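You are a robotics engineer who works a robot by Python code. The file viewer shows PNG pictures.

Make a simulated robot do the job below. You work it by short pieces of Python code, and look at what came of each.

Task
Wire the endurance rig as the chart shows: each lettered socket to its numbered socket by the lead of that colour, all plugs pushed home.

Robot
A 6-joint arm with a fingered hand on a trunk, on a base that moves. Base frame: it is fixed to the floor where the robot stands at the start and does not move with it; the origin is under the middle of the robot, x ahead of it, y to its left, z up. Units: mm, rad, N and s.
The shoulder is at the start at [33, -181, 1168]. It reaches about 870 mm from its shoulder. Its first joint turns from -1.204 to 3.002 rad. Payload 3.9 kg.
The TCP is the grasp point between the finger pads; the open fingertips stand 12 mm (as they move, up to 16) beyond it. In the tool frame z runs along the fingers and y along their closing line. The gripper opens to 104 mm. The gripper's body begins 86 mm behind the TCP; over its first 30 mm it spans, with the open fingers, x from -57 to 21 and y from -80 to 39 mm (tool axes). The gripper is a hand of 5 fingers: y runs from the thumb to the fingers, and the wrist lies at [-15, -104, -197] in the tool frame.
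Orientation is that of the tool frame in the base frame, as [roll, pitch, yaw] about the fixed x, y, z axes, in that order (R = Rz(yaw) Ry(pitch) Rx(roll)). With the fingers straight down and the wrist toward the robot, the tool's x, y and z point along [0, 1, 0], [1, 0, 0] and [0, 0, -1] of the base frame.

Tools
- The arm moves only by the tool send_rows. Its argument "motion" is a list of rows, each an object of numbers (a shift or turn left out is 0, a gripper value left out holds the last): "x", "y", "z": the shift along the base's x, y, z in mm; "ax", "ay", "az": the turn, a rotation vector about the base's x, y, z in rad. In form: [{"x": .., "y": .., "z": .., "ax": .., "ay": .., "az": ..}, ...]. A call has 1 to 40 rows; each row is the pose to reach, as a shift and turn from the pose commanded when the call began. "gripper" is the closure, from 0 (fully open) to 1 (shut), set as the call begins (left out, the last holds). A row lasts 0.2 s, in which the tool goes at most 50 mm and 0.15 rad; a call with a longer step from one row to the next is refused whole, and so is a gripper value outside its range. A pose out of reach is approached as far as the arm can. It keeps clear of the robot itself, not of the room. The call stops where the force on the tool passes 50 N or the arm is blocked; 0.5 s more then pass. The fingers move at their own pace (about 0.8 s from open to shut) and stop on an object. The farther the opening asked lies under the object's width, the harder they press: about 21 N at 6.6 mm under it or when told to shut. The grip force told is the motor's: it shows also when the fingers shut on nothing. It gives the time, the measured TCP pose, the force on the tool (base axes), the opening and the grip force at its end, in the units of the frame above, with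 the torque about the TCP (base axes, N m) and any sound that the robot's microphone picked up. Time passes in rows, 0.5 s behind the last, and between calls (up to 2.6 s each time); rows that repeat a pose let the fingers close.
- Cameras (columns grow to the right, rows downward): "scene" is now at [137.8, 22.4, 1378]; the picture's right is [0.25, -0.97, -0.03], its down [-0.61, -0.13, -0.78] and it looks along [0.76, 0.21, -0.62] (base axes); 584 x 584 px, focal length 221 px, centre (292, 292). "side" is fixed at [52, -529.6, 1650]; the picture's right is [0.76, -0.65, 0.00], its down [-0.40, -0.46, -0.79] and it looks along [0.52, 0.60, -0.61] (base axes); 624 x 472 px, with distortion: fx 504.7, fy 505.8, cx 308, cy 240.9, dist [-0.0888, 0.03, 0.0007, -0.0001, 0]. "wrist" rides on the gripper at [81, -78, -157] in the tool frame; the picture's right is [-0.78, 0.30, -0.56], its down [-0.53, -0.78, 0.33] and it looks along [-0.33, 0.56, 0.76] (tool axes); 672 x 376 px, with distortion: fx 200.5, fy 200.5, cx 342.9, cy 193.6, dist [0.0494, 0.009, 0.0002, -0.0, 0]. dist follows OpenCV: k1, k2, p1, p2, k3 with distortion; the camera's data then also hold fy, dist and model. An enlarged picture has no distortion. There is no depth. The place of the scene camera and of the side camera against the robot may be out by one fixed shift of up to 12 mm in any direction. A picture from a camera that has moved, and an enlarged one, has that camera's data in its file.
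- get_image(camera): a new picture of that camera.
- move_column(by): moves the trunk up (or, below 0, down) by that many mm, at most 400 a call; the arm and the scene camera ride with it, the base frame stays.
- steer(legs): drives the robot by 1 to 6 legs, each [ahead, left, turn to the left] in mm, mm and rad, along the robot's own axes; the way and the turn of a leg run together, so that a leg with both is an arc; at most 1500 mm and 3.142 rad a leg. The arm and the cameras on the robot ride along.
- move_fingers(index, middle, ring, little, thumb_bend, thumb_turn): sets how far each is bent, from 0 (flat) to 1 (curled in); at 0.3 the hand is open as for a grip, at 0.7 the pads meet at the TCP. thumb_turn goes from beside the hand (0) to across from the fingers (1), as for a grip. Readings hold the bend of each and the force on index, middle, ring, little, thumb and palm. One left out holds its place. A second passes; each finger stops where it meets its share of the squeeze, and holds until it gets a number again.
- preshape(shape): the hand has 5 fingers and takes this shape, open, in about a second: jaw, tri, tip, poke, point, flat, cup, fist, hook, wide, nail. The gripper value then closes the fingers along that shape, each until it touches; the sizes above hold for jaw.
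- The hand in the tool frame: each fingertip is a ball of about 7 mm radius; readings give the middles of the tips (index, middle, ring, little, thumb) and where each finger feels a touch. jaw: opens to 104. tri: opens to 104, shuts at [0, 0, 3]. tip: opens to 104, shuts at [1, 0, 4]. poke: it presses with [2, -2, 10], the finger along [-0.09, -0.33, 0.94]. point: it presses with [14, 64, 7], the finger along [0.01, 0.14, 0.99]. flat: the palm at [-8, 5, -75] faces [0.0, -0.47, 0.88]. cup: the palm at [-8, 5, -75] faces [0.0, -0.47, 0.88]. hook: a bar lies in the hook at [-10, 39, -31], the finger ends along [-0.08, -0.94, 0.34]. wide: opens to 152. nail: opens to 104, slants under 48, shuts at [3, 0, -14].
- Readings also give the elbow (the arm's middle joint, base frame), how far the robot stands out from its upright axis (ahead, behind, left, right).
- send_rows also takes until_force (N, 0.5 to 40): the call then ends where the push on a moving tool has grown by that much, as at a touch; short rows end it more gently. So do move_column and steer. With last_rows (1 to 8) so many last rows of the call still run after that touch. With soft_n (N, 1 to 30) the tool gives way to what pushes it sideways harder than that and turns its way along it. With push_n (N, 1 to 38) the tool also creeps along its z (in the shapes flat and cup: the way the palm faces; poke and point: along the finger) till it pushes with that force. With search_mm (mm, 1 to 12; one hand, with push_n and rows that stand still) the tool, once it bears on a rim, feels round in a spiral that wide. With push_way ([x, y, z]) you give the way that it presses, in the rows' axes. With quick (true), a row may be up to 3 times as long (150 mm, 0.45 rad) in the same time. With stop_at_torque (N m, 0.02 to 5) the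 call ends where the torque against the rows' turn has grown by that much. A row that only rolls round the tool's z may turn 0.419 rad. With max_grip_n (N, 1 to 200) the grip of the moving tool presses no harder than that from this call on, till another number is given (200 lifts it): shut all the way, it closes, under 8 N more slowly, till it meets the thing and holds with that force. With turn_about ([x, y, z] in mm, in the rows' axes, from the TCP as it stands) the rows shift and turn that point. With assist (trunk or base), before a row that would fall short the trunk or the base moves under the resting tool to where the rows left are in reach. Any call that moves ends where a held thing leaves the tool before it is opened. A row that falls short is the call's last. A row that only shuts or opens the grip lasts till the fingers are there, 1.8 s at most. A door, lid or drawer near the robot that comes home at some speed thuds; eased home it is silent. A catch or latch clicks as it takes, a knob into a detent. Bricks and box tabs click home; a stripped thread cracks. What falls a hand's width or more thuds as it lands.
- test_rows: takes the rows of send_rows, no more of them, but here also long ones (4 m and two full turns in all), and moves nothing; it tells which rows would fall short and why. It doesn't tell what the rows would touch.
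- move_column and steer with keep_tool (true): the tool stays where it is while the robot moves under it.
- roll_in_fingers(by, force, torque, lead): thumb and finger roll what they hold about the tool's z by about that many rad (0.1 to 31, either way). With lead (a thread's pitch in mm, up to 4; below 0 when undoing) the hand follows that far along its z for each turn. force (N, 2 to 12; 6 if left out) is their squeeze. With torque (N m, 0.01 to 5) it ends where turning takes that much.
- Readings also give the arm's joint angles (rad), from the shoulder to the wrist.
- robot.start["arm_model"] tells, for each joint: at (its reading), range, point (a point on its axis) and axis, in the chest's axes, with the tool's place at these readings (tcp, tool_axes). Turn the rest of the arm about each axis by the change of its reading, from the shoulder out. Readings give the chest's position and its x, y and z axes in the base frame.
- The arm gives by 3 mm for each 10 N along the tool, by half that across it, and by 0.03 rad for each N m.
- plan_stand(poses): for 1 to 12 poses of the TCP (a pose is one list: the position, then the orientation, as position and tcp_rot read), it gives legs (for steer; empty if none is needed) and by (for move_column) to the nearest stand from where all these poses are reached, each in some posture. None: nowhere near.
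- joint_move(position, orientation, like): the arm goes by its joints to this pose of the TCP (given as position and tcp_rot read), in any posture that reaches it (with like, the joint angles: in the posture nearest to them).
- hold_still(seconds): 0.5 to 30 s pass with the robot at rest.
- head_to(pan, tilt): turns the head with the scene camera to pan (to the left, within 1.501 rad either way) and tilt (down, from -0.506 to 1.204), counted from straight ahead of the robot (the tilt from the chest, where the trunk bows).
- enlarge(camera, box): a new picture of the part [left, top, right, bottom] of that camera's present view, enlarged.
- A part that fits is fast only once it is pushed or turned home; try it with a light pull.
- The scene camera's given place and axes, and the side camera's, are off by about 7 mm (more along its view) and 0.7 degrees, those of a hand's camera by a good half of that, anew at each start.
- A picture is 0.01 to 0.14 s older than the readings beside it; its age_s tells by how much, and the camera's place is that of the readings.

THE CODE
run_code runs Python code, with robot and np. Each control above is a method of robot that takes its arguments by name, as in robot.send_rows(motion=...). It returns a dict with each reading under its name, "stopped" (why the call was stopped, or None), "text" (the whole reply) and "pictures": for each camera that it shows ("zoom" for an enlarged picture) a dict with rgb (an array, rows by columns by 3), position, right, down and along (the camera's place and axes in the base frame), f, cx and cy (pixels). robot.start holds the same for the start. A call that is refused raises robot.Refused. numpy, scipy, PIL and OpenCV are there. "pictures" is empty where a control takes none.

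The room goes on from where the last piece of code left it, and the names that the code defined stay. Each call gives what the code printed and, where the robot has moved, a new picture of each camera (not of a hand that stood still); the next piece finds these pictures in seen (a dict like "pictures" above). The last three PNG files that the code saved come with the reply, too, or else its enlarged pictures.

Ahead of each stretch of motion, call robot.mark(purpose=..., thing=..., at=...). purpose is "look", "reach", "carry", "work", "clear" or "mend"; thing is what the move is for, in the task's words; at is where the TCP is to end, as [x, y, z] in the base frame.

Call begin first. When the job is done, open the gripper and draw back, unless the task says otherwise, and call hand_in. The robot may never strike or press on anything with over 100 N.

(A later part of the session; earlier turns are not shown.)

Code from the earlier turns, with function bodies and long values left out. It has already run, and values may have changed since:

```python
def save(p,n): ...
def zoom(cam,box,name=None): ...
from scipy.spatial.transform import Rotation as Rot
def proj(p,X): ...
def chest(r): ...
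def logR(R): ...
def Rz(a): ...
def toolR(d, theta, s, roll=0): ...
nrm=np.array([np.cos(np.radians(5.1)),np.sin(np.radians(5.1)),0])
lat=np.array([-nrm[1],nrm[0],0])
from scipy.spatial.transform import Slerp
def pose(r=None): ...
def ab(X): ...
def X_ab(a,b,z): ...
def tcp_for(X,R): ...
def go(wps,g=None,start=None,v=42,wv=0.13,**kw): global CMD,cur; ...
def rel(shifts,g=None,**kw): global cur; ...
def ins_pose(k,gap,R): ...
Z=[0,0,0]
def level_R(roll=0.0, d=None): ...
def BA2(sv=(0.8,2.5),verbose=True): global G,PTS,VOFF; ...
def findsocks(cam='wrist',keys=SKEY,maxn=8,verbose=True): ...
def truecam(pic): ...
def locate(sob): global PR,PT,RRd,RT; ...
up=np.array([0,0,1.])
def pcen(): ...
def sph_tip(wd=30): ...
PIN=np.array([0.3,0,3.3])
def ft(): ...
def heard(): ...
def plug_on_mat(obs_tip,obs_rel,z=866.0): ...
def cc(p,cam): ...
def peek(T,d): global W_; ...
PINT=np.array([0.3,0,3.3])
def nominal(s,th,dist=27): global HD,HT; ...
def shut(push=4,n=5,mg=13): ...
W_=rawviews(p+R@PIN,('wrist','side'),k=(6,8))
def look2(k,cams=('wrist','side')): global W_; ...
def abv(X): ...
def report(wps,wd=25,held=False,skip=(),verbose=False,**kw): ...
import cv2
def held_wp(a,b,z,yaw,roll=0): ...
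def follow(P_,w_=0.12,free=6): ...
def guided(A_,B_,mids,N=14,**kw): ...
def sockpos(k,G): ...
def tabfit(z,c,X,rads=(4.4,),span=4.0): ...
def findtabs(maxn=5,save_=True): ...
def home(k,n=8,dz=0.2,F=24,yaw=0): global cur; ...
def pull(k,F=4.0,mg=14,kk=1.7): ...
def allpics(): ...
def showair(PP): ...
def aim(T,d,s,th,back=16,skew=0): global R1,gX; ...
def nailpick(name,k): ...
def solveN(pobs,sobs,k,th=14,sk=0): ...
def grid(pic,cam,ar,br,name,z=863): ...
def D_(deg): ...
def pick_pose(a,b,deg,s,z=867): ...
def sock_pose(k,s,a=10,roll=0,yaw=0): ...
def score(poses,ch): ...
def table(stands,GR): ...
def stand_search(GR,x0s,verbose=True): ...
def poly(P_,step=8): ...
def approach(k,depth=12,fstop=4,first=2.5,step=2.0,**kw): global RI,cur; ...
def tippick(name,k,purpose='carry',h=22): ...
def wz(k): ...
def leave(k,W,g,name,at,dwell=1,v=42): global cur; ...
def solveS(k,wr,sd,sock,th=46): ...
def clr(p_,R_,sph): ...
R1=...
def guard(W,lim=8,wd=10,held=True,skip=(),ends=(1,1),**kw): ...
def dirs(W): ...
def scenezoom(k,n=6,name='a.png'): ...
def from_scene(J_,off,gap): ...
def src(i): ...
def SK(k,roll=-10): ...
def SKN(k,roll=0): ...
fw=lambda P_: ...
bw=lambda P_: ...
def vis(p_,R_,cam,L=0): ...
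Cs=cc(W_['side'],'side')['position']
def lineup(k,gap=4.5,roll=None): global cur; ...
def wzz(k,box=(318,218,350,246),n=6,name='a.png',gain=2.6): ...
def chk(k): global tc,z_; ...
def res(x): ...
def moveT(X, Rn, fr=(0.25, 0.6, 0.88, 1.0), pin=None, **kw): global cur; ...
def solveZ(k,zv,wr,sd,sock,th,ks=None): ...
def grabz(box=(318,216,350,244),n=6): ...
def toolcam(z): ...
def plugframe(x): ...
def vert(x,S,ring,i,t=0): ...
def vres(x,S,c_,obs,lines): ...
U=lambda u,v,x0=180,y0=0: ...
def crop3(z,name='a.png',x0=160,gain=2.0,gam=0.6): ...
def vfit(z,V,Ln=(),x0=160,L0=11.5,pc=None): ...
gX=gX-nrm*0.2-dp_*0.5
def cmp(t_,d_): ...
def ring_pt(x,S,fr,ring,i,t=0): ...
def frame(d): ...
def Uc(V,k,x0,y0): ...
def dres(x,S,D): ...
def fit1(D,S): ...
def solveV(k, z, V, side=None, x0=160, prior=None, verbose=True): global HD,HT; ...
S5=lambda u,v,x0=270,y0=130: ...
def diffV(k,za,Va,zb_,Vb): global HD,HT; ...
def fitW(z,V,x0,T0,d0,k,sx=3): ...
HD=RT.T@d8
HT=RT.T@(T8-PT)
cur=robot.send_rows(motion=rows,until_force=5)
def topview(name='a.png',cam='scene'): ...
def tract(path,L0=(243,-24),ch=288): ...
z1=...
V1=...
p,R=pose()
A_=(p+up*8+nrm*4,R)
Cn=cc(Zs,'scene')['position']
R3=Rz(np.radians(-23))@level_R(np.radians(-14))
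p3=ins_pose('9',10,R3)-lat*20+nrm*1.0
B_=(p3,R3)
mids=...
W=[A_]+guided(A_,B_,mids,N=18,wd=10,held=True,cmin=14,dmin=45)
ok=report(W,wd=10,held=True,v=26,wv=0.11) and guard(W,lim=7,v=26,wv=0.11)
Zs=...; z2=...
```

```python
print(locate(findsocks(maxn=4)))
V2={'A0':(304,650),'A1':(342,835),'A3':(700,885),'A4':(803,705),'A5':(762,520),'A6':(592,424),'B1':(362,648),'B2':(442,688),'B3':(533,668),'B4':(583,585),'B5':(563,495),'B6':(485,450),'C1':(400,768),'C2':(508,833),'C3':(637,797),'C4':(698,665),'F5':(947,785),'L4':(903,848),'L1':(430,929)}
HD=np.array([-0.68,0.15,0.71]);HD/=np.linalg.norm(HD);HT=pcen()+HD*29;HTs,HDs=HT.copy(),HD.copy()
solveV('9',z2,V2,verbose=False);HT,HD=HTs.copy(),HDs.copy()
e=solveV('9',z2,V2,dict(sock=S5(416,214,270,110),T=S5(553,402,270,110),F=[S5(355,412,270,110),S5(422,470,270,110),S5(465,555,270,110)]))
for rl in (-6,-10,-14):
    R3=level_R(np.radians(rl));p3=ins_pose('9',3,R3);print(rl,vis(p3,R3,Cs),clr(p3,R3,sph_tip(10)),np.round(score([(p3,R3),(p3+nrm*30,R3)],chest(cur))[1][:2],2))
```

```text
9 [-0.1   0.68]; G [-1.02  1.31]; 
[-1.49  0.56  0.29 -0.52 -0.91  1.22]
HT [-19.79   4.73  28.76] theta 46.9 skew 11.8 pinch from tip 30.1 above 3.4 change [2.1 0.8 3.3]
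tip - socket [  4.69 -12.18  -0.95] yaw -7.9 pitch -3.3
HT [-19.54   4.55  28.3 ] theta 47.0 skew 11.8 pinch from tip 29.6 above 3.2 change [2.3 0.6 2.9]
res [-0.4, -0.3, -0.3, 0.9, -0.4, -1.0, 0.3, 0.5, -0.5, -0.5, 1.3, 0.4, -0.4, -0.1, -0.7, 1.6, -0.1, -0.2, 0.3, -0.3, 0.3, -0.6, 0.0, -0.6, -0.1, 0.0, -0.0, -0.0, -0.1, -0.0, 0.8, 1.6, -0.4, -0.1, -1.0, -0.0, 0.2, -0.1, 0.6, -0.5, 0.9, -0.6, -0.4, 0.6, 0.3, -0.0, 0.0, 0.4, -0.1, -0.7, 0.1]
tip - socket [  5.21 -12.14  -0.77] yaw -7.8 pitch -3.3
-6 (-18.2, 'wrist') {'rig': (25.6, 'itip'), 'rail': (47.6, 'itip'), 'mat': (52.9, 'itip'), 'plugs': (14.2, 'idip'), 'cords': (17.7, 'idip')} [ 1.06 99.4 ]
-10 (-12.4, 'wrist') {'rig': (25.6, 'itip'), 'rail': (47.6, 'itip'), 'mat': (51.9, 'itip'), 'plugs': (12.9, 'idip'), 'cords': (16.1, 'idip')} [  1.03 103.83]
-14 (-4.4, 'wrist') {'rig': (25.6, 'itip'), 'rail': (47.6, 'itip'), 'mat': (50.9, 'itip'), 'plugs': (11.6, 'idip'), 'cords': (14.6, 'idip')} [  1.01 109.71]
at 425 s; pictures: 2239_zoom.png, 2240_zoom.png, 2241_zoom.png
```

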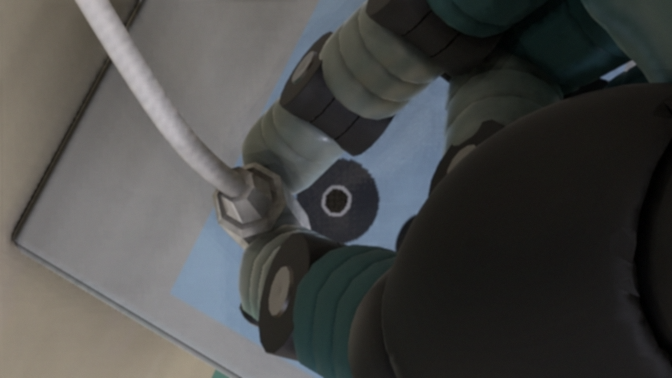

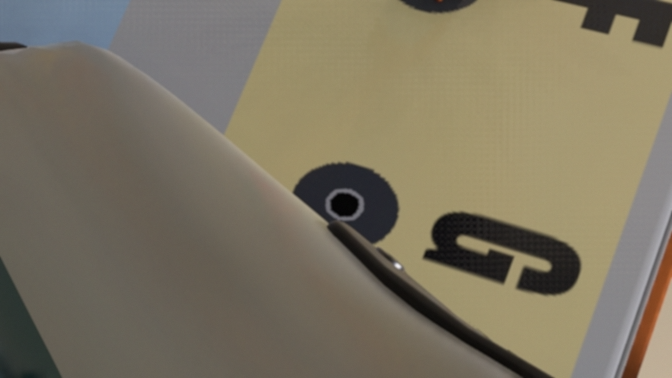

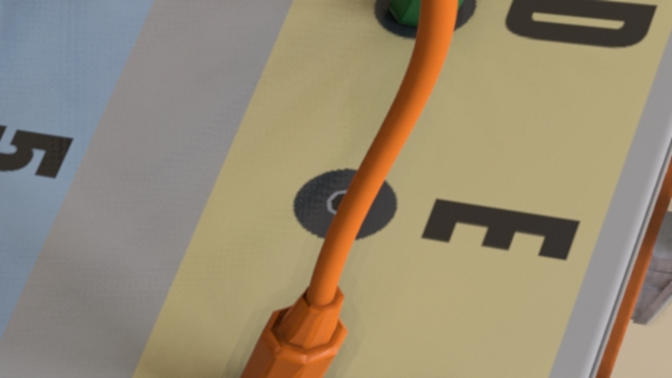

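```python
robot.mark(purpose='work',thing='white plug into socket 9',at=ins_pose('9',-13.3,level_R(np.radians(-15))).tolist())
print(np.degrees(logR(level_R(np.radians(-15))@RT.T)))
lineup('9',3.2,roll=-15);ft();z3=grabz(box=(320,220,352,248));crop3(z3,'c.png',gain=1.15,gam=0.9)
save(cv2.resize(np.asarray(W_['side']['rgb'])[110:290,270:470],None,fx=5,fy=5,interpolation=cv2.INTER_CUBIC),'a.png')
```

```text
[-1.45 -3.32  7.86]
{'clock': 426.7, 'stopped': None, 'position': [627.1, -153.2, 923.0], 'tcp_rot': [-2.754, 0.838, -2.983], 'wrist_force': [-0.2, -0.2, 0.0], 'grip_width': 0.5, 'grasp_force': 5.9, 'joint angles': [-0.066, 1.012, 0.0, 1.407, 1.143, -0.555, -1.501]}
J [-0.87  1.14]; 
[-0.25  1.21  0.27 -0.83 -0.26  0.39]
tip - socket [ 3.2  -0.06  0.38]
wrist tip,front,rear,relief,socket [[360.0, 225.0], [346.0, 208.0], [312.0, 167.0], [299.0, 151.0], [367.0, 222.0]]
side tip,front,rear,relief,socket [[370.0, 188.0], [339.0, 217.0], [274.0, 275.0], [252.0, 294.0], [372.0, 180.0]]
  tips [0.7, 9.6, 5.4] [-6.7, -9.7, 3.0] touch [[0.6, 3.4, 6.5], None, None, None, [-3.0, -6.1, 3.6]]
at 427 s; pictures: scene, wrist, side, b.png, c.png, a.png
```

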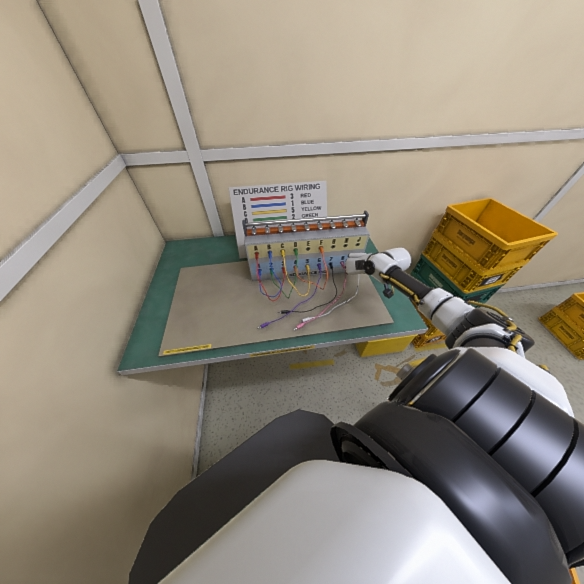

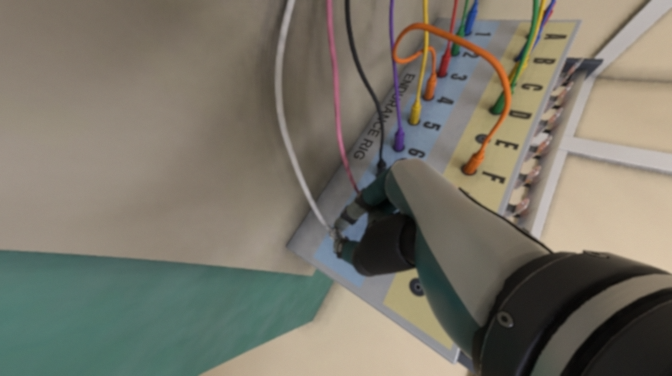

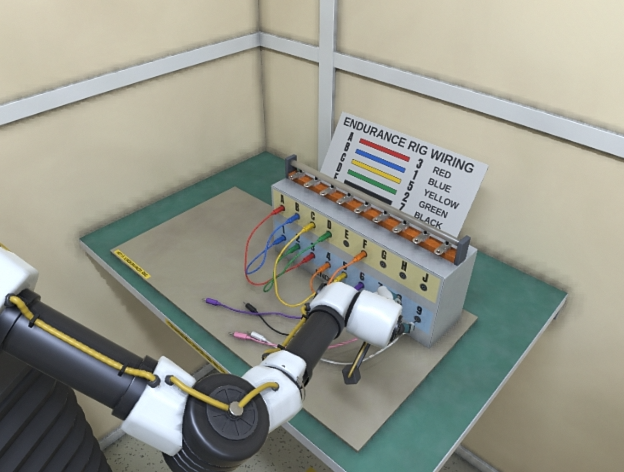

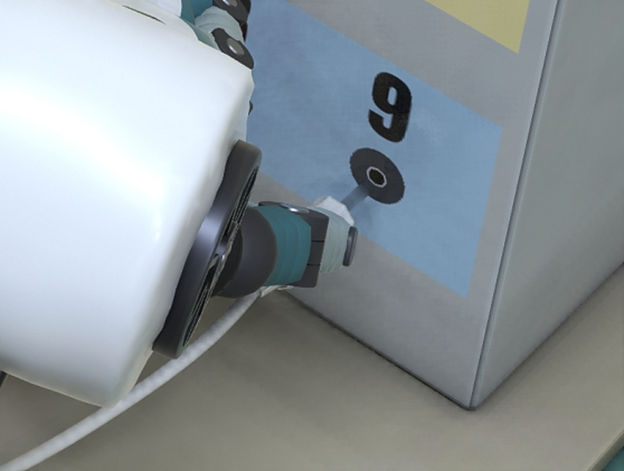

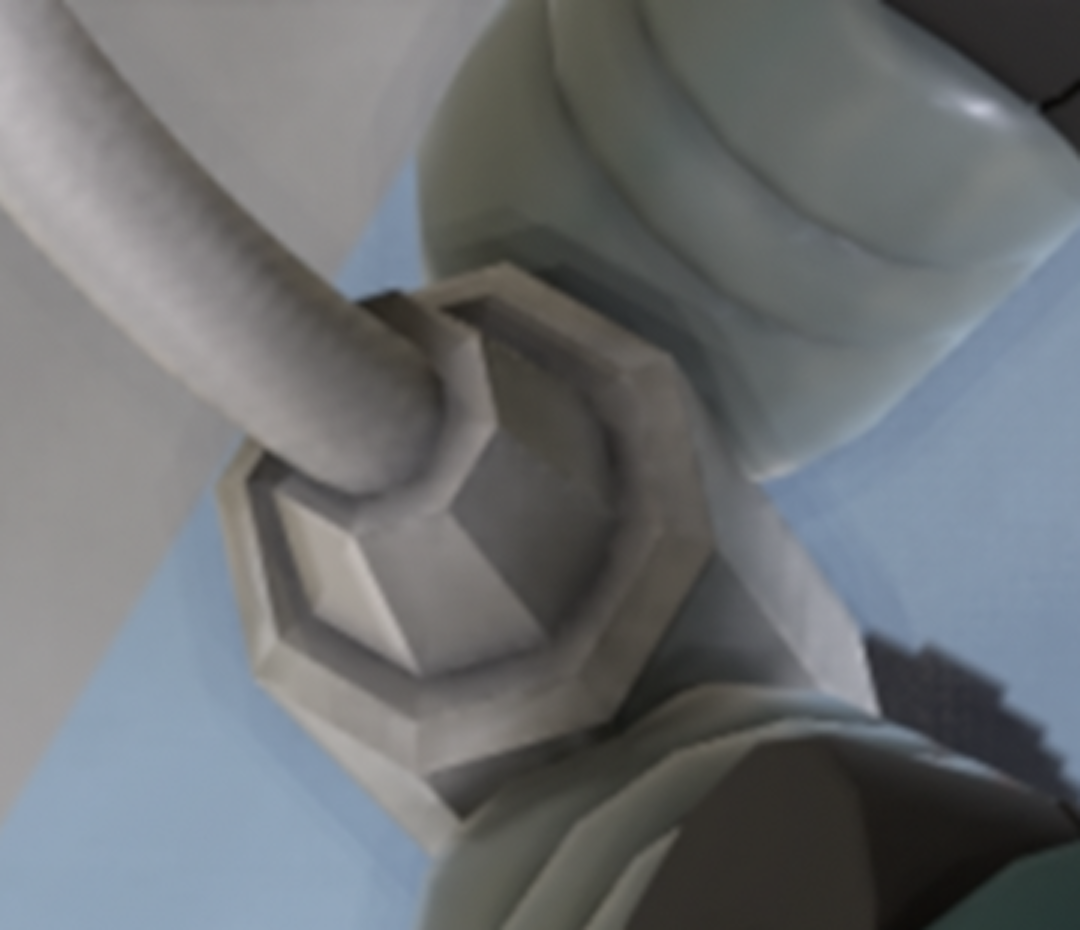

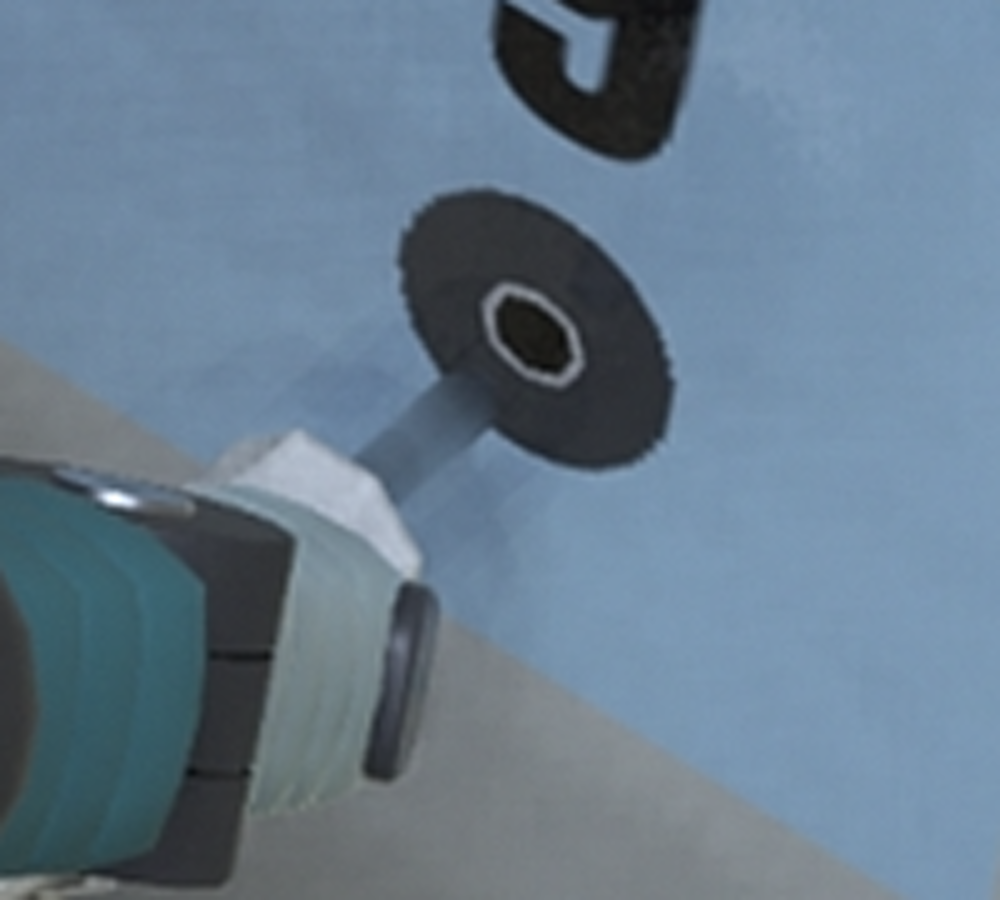

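```python
s=lat*0.2-up*0.1
rel([s+nrm*1.4*i for i in range(1,10)],until_force=2.8);ft();print(heard())
print(locate(findsocks(maxn=4,verbose=False)));print('tip',ab(PT+RT@HT)-ab(sockpos('9',G)),'fingers',(abv(PT+np.array(cur['fingertips'])[[0,4]]@RT.T)-ab(sockpos('9',G))).round(1).tolist())
look2('9');z4=grabz(box=(320,220,352,248));crop3(z4,'c.png',gain=1.15,gam=0.9)
save(cv2.resize(np.asarray(W_['side']['rgb'])[110:290,270:470],None,fx=5,fy=5,interpolation=cv2.INTER_CUBIC),'a.png')
```

```text
{'clock': 428.6, 'stopped': 'stopped in row 8: the held thing left the tool; the commanded pose is now the measured one', 'position': [634.7, -150.4, 923.3], 'wrist_force': [0.1, -0.1, -0.5], 'torque': [0.04, -0.01, -0.01], 'grip_width': 0.7, 'grasp_force': 8.0, 'finger forces': [0.0, 0.1, 0.0, 0.0, 0.0, 0.1]}
  tips [2.3, 2.4, 3.3] [-3.5, -5.0, 2.6] touch None
[]

[-0.28  0.91  1.06 -0.63 -0.45  0.21]
tip [-6.06  0.17  0.41] fingers [[26.8, 5.1, 0.3], [25.0, -1.3, 6.9]]
wrist tip,front,rear,relief,socket [[360.0, 225.0], [346.0, 208.0], [312.0, 167.0], [299.0, 151.0], [359.0, 215.0]]
side tip,front,rear,relief,socket [[365.0, 193.0], [334.0, 221.0], [270.0, 279.0], [249.0, 298.0], [349.0, 203.0]]
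at 429 s; pictures: scene, wrist, side, b.png, c.png, a.png
```

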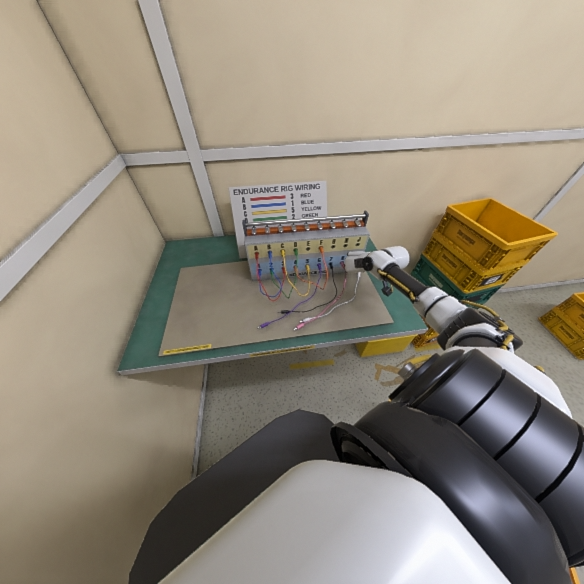

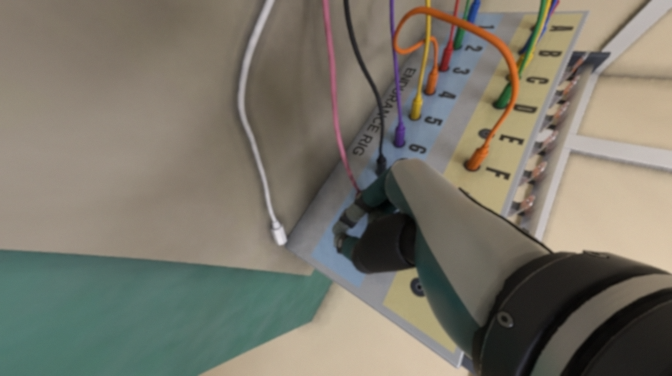

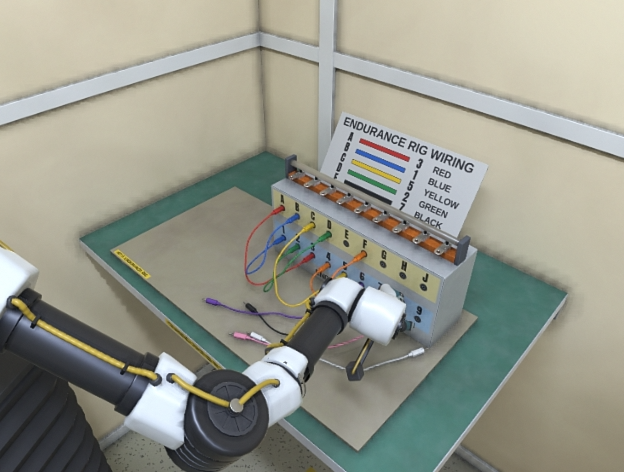

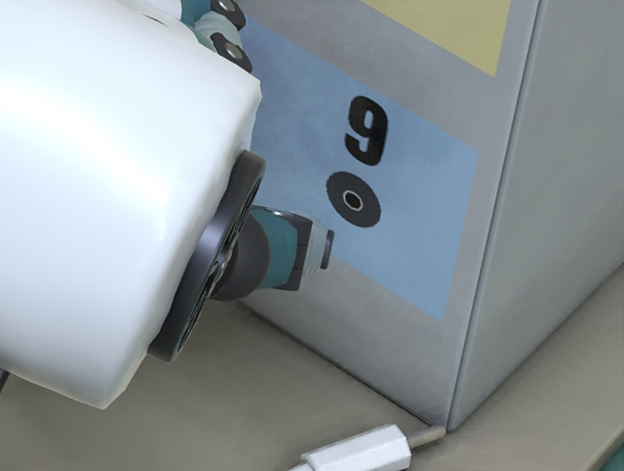

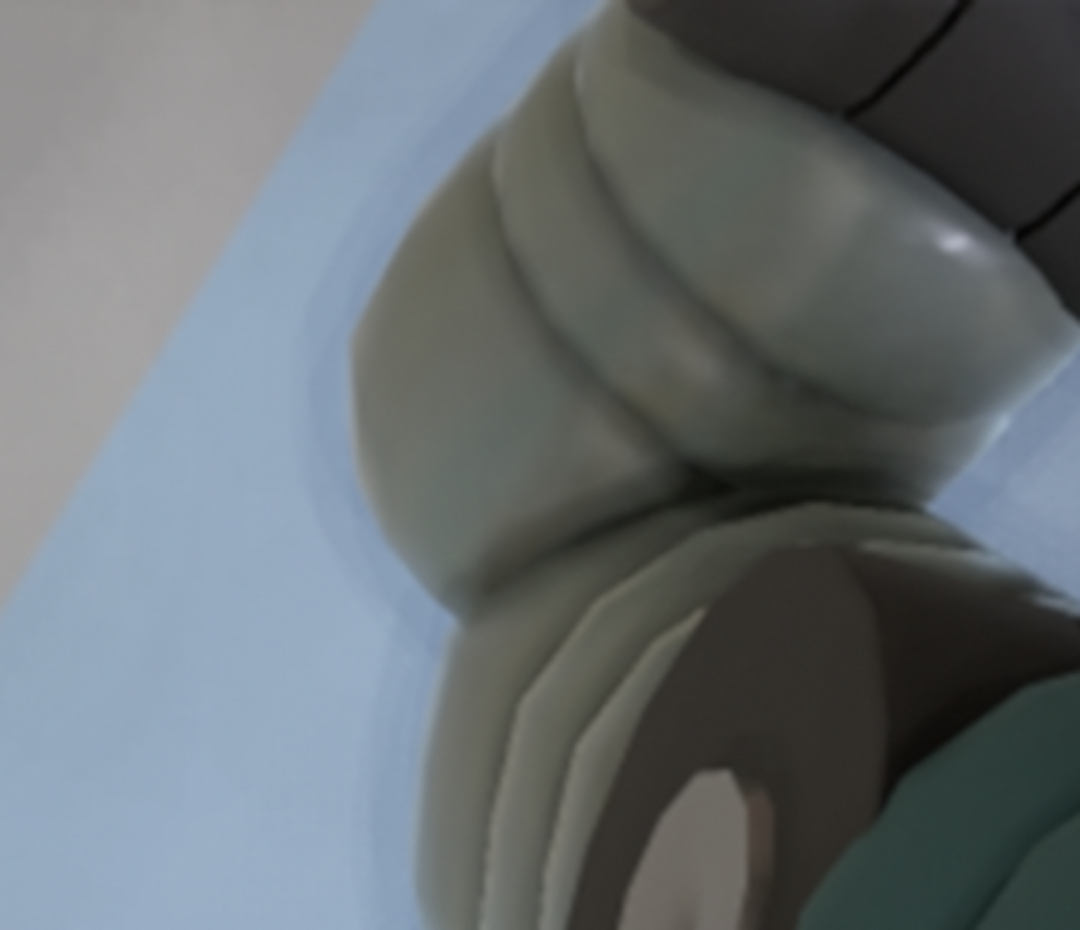

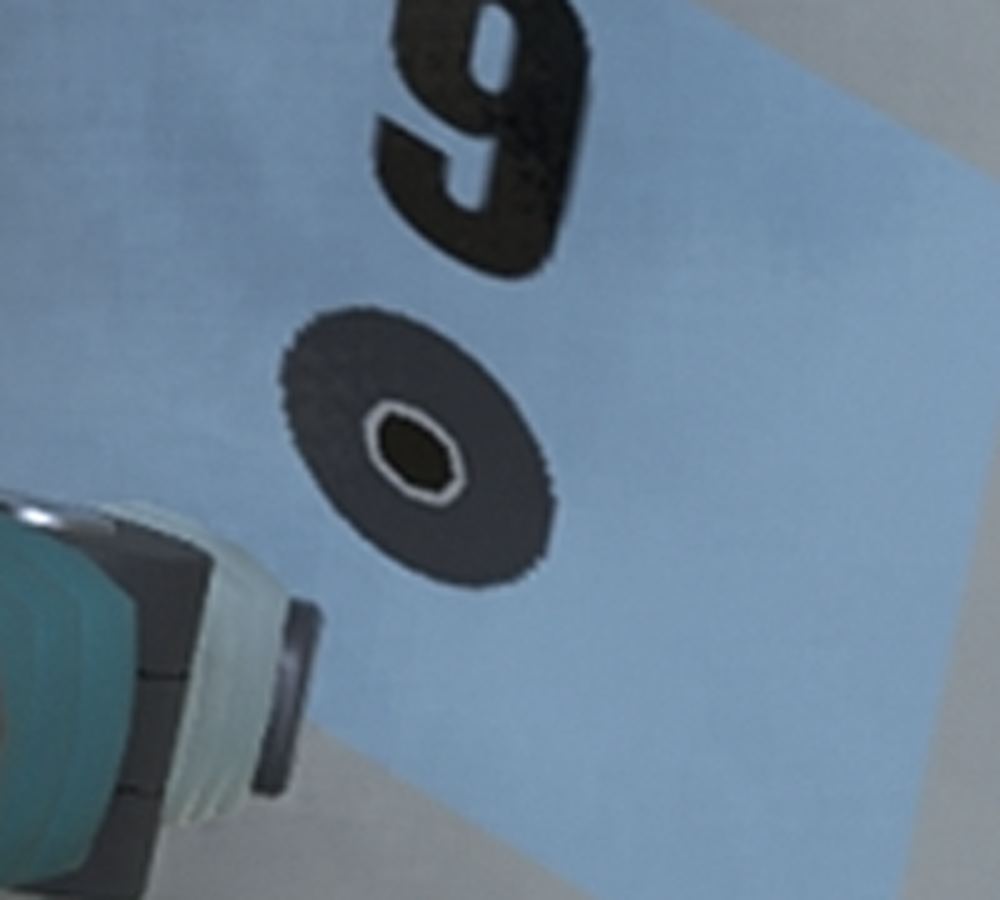

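```python
zs_=zoom('side',[385,330,445,375],'a.png');zw_=zoom('wrist',[230,200,340,262],'b.png');Zs=topview('c.png')
```

```text
at 429 s; pictures: a.png, b.png, c.png
```

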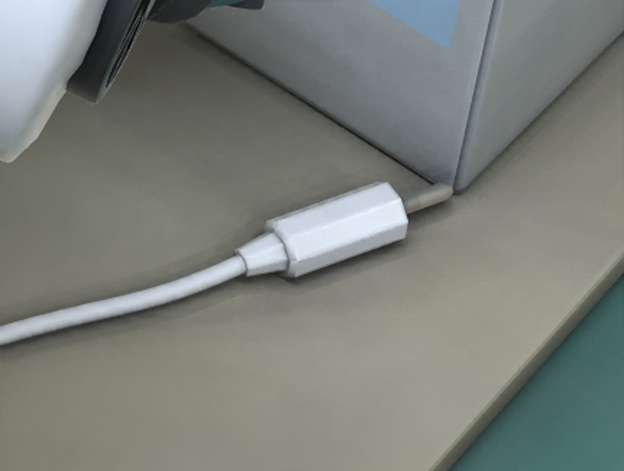

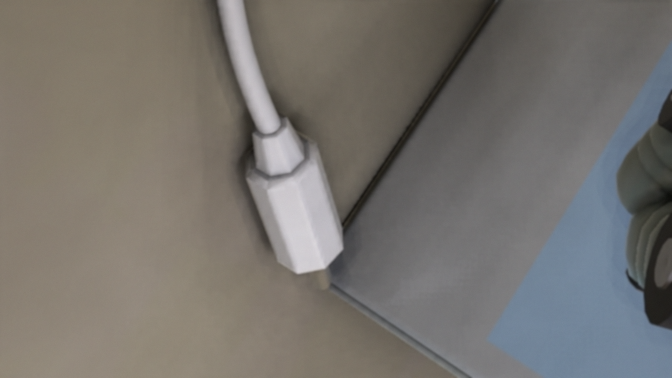

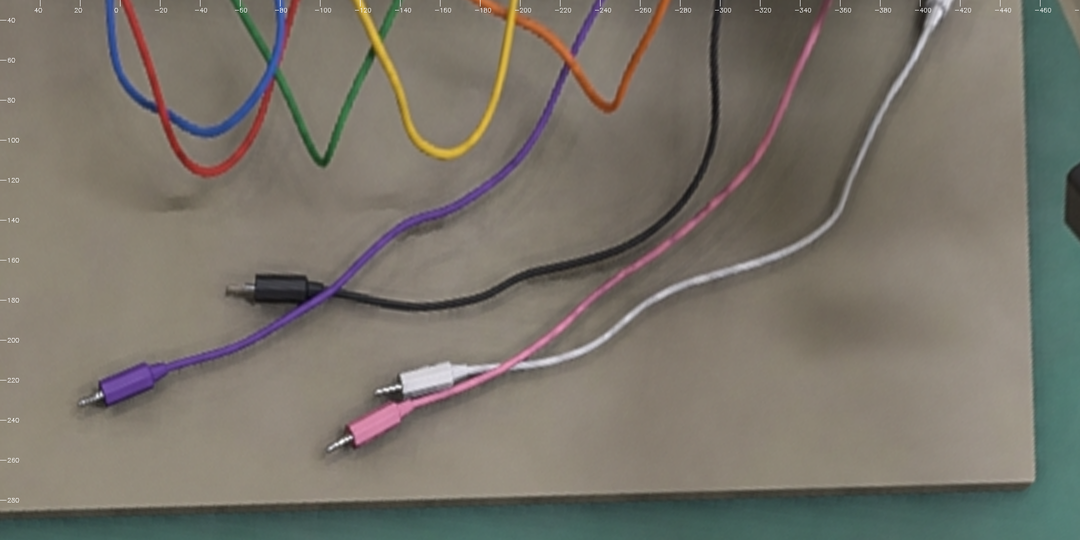

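```python
cs=cc(zs_,'side');cw=truecam(zw_)
Tw,dw=plug_on_mat([(cs,448,190),(cw,325,285)],[(cs,243,262),(cw,272,128)],z=865.6)
for th in (50,53,55):
    aim(Tw,dw,-1,th,15.5);print(th,clr(tcp_for(gX,R1),R1,sph_tip(19)),np.round(score([(tcp_for(gX,R1),R1)],chest(cur))[0][:2],2),ab(tcp_for(gX,R1)+R1@np.array([87,-84,-166.])))
aim(Tw,dw,-1,53,15.5)
p,R=pose();ofs=p-PT
W=[(p-nrm*4-up*6-lat*5,R),(tcp_for(gX+up*28,R1)+ofs,R1),(tcp_for(gX+up*14,R1)+ofs,R1)]
report(W,wd=20,v=20,wv=0.11)
```

```text
tri [   1.95 -421.34  867.14] [0.7, 0.7] spread [[1.2, -421.4], [-1.8, -421.1]]
   tri [  44.67 -403.28  867.2 ] [0.5, 0.5] spread [[43.9, -403.1], [41.7, -402.9]]
tip [  -0.3  -421.26  865.6 ] dir -18.1 len 46.8
50 {'rig': (12.8, 'itip'), 'rail': (42.2, 'lpip'), 'mat': (-0.3, 'itip'), 'plugs': (27.9, 'ipip'), 'cords': (18.2, 'imcp')} [ 0.95 65.18] [ 229.72 -415.02  909.91]
53 {'rig': (12.7, 'itip'), 'rail': (45.3, 'lpip'), 'mat': (-0.3, 'itip'), 'plugs': (29.1, 'ipip'), 'cords': (17.7, 'imcp')} [ 0.93 56.21] [ 231.53 -414.25  900.15]
55 {'rig': (12.7, 'itip'), 'rail': (46.1, 'itip'), 'mat': (-0.3, 'itip'), 'plugs': (30.0, 'ipip'), 'cords': (17.4, 'imcp')} [ 0.93 50.03] [ 232.47 -413.85  893.59]
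rows 5 det 51.01 margin 0.94 err 0.2 dq 0.13 {'rig': (14.3, 'itip', 4), 'rail': (37.3, 'itip', 3), 'mat': (12.8, 'itip', 4), 'plugs': (10.8, 'idip', 0), 'cords': (8.6, 'ipip', 0)}
 pinch [[32, -388, 914], [31, -399, 907], [29, -408, 901], [28, -411, 891], [28, -411, 881]]
every row is in reach
at 429 s; pictures: scene, wrist, side
```

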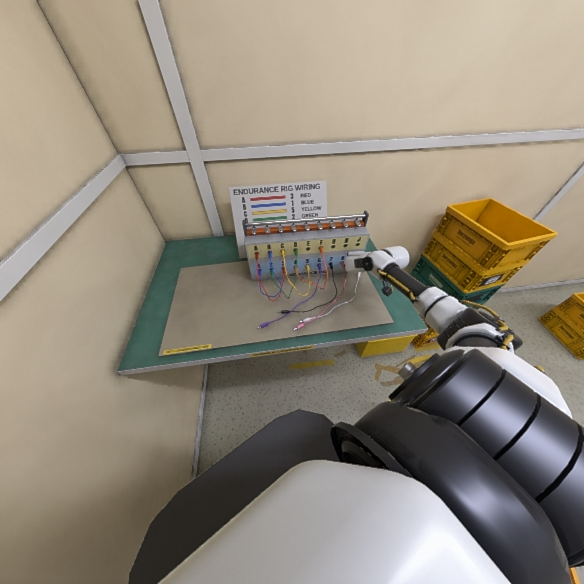

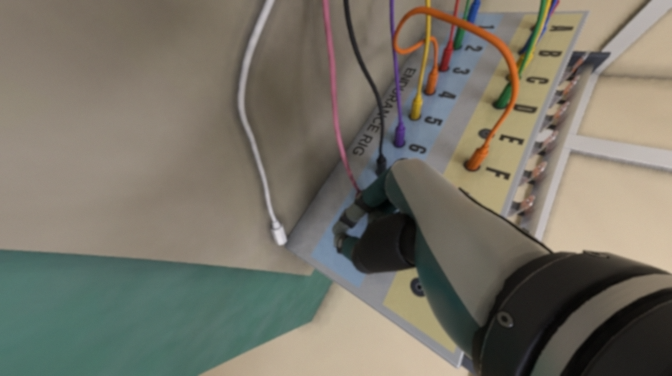

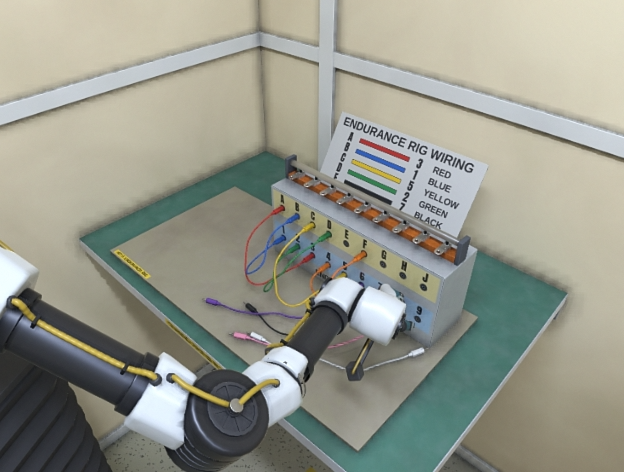

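```python
Tw,dw=plug_on_mat([(cs,448,190)],[(cs,243,262)],z=865.6)
gX=Tw-dw*28.5;gX[2]=867.5
for th,rl in ((48,7),(50,7),(50,5),(46,7)):
    R1=toolR(dw,np.radians(th),-1,np.radians(rl));print(th,rl,clr(tcp_for(gX,R1),R1,sph_tip(19)),np.round(score([(tcp_for(gX,R1),R1)],chest(cur))[0][:2],2),ab(tcp_for(gX,R1)+R1@np.array([87,-84,-166.])))
R1=toolR(dw,np.radians(49),-1,np.radians(7))
Rh=Slerp([0,1],Rot.from_matrix([R,R1]))([0.45]).as_matrix()[0]
W=[(X_ab(32,-403,912)-Rh@PINT+ofs,Rh),(tcp_for(gX+up*27,R1)+ofs,R1),(tcp_for(gX+up*15,R1)+ofs,R1)]
report(W,wd=20,v=20,wv=0.11)
```

```text
tip [   1.24 -421.37  865.6 ] dir -18.4 len 46.4
48 7 {'rig': (14.0, 'itip'), 'rail': (44.4, 'lpip'), 'mat': (-1.3, 'ttip'), 'plugs': (28.2, 'ipip'), 'cords': (24.4, 'imcp')} [ 0.84 65.63] [ 231.59 -419.85  905.75]
50 7 {'rig': (13.9, 'itip'), 'rail': (45.8, 'itip'), 'mat': (-1.3, 'ttip'), 'plugs': (28.7, 'ipip'), 'cords': (23.7, 'imcp')} [ 0.78 61.78] [ 232.74 -418.51  899.35]
50 5 {'rig': (13.9, 'itip'), 'rail': (45.6, 'lpip'), 'mat': (-0.7, 'ttip'), 'plugs': (28.5, 'ipip'), 'cords': (22.2, 'imcp')} [ 0.88 60.2 ] [ 232.28 -417.43  902.43]
46 7 {'rig': (14.0, 'itip'), 'rail': (42.4, 'lpip'), 'mat': (-1.2, 'ttip'), 'plugs': (27.8, 'ipip'), 'cords': (25.1, 'imcp')} [ 0.9  69.56] [ 230.22 -421.29  912.09]
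rows 6 det 54.48 margin 0.86 err 0.2 dq 0.21 {'rig': (15.5, 'itip', 5), 'rail': (38.2, 'itip', 4), 'mat': (12.8, 'ttip', 5), 'plugs': (12.8, 'idip', 0), 'cords': (13.9, 'ipip', 0)}
 pinch [[30, -390, 919], [33, -401, 913], [33, -406, 908], [30, -410, 901], [29, -411, 890], [29, -411, 882]]
every row is in reach
at 429 s; pictures: scene, wrist, side
```

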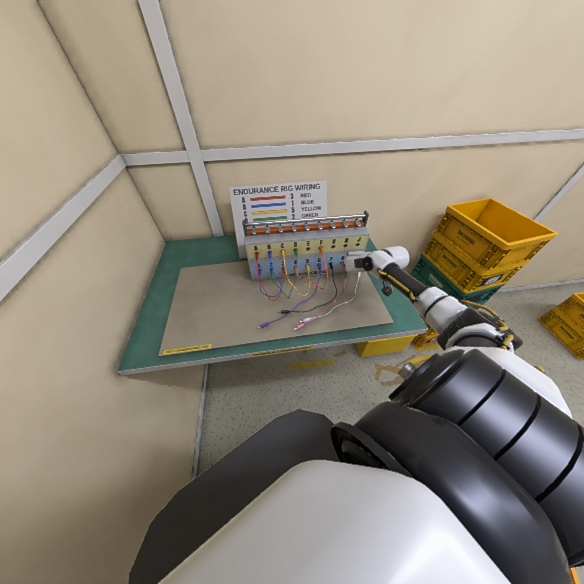

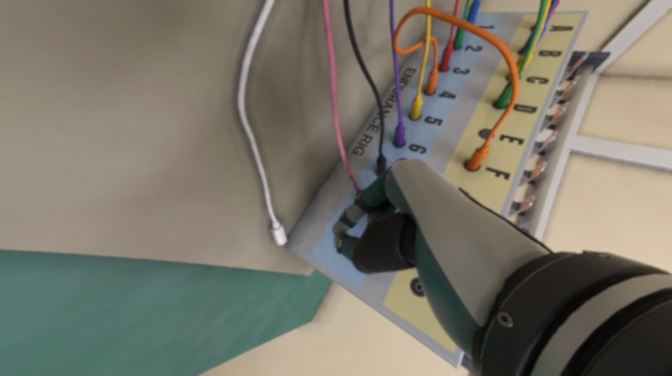

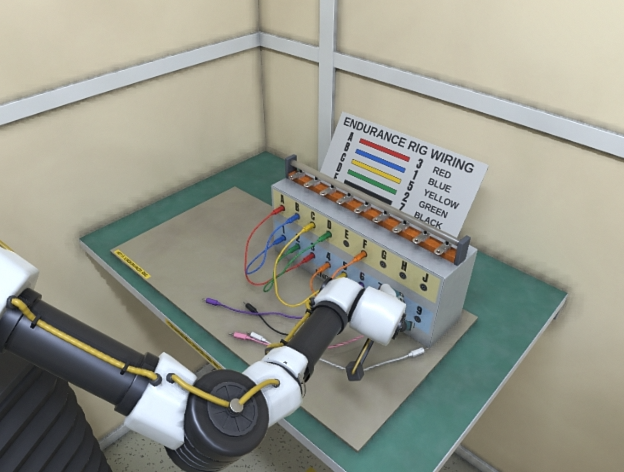

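```python
robot.mark(purpose='mend',thing='white lead, right plug (slipped from the fingers)',at=tcp_for(gX,R1).tolist())
go(W,g=0.825,v=20,wv=0.11);ft();print(locate(findsocks(maxn=4)));peek(Tw,dw)
tc=truecam(W_['wrist']);print(proj(tc,[Tw-dw*L for L in (0,13.7,38.4,47.4)]).round().tolist(),'fingers',abv(PT+np.array(cur['fingertips'])[[0,4]]@RT.T).round(1).tolist(),ab(gX))
```

```text
{'clock': 430.3, 'stopped': None, 'position': [637.4, -180.4, 882.8], 'tcp_rot': [2.956, 0.85, 2.679], 'wrist_force': [-0.3, 0.4, 0.6], 'grip_width': 16.1, 'grasp_force': 0.0, 'joint angles': [0.021, 0.991, 0.0, 1.073, 2.004, -0.408, -2.093]}
  err [ 1.71 -0.41 -1.19] [-0.07 -0.18 -0.14]
  tips [1.1, 15.8, 3.9] [-0.4, -17.6, 2.6] touch None
H [-2.03  2.19]; G [-1.92  2.61]; E [-1.81  3.43]; 
[-1.69  1.39  1.05 -1.4  -2.01  2.16]
wrist fingers [[404.0, 123.0], [349.0, 312.0]] pinch,tip,relief [[303.0, 189.0], [317.0, 259.0], [270.0, 125.0]]
side fingers [[290.0, 174.0], [361.0, 275.0]] pinch,tip,relief [[313.0, 252.0], [408.0, 224.0], [241.0, 282.0]]
[[312.0, 267.0], [300.0, 235.0], [276.0, 168.0], [266.0, 140.0]] fingers [[23.0, -395.2, 883.1], [36.2, -425.9, 881.0]] [  27.44 -410.15  867.5 ]
at 430 s; pictures: scene, wrist, side, a.png, b.png
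```

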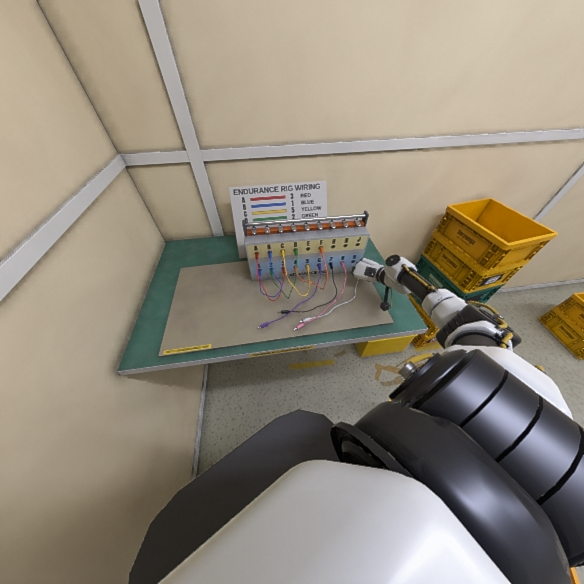

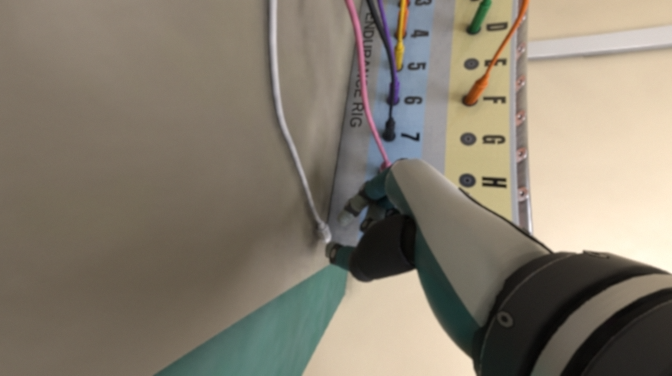

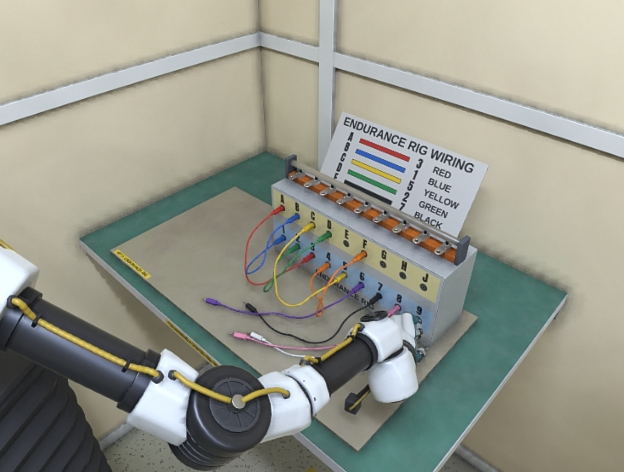

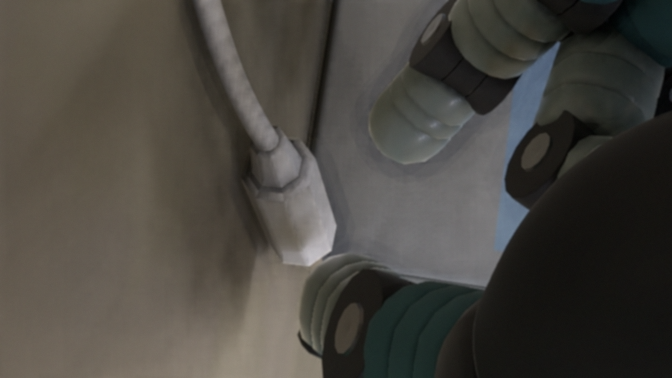

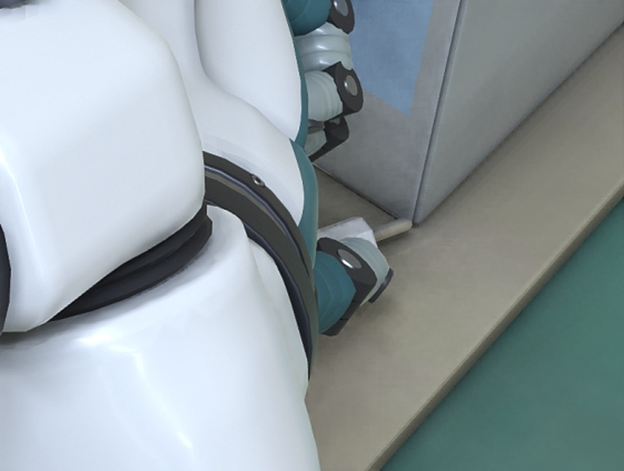

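```python
fc=(PT+np.array(cur['fingertips'])[[0,4]]@RT.T).mean(0);d=(Tw-dw*29.0)-fc;d[2]=869.3-fc[2];print(d)
rel([d*0.55,d],g=0.835);rel([Z]*2,push_n=5,push_way=[0,0,-1]);ft();p,R=pose();print('pinch',ab(p+R@PIN),ab(gX))
if (p+R@PIN)[2]<869.3:
    shut(push=6,mg=13);print(cur['touch'])
    if min(cur['finger forces'][0],cur['finger forces'][4])>4:
        robot.mark(purpose='carry',thing='white lead, right plug to socket 9',at=(sockpos('9',G)-nrm*35).tolist())
        rel([up*4-dw*2.5,up*12-dw*7,up*22-dw*10]);ft()
    nominal(-1,49,29);look2('9',('wrist',));z1=grabz();crop3(z1,'c.png',gain=1.25,gam=0.9)
```

```text
[  1.64   0.77 -12.7 ]
{'clock': 431.2, 'stopped': None, 'position': [637.5, -179.5, 869.7], 'wrist_force': [-1.1, -0.9, 1.4], 'torque': [-0.03, -0.01, -0.02], 'grip_width': 16.1, 'grasp_force': 0.0, 'finger forces': [0.0, 0.1, 0.0, 0.0, 1.7, 0.0]}
{'clock': 431.8, 'stopped': None, 'position': [639.1, -180.2, 870.8], 'wrist_force': [-1.3, -0.9, 4.5], 'torque': [-0.09, 0.04, -0.02], 'grip_width': 18.1, 'grasp_force': 0.0, 'finger forces': [0.0, 0.0, 0.0, 0.1, 4.1, 0.0]}
  tips [0.5, 14.4, 3.8] [-1.4, -15.5, 2.3] touch [None, None, None, None, [2.1, -18.9, 12.3]]
pinch [  25.76 -411.38  868.44] [  27.44 -410.15  867.5 ]
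{'clock': 434.3, 'stopped': None, 'position': [637.9, -179.9, 869.0], 'wrist_force': [-0.8, 1.1, 6.0], 'torque': [0.02, 0.01, -0.03], 'grip_width': 4.1, 'grasp_force': 13.0, 'finger forces': [13.6, 0.0, 0.0, 0.0, 13.2, 0.0]}
  tips [0.5, 8.1, 4.8] [-3.2, -11.7, 2.4] touch [[0.1, 4.1, 5.2], None, None, None, [-2.0, -6.8, 2.3]]
  pinch [  26.93 -410.98  866.64]
[[0.1, 4.1, 5.2], None, None, None, [-2.0, -6.8, 2.3]]
{'clock': 435.9, 'stopped': None, 'position': [628.3, -176.4, 888.7], 'wrist_force': [-0.6, -0.7, -0.6], 'torque': [-0.03, 0.01, 0.03], 'grip_width': 5.1, 'grasp_force': 5.7, 'finger forces': [5.5, 0.0, 0.0, 0.0, 5.6, 0.0]}
  tips [0.8, 7.9, 4.5] [-0.2, -14.2, 3.0] touch [[3.7, 2.2, 4.8], None, None, None, [2.1, -8.0, 5.1]]
wrist tip,front,rear,relief,socket [[350.0, 245.0], [342.0, 214.0], [323.0, 141.0], [316.0, 114.0], [573.0, 75.0]]
at 436 s; pictures: scene, wrist, side, a.png, c.png
```

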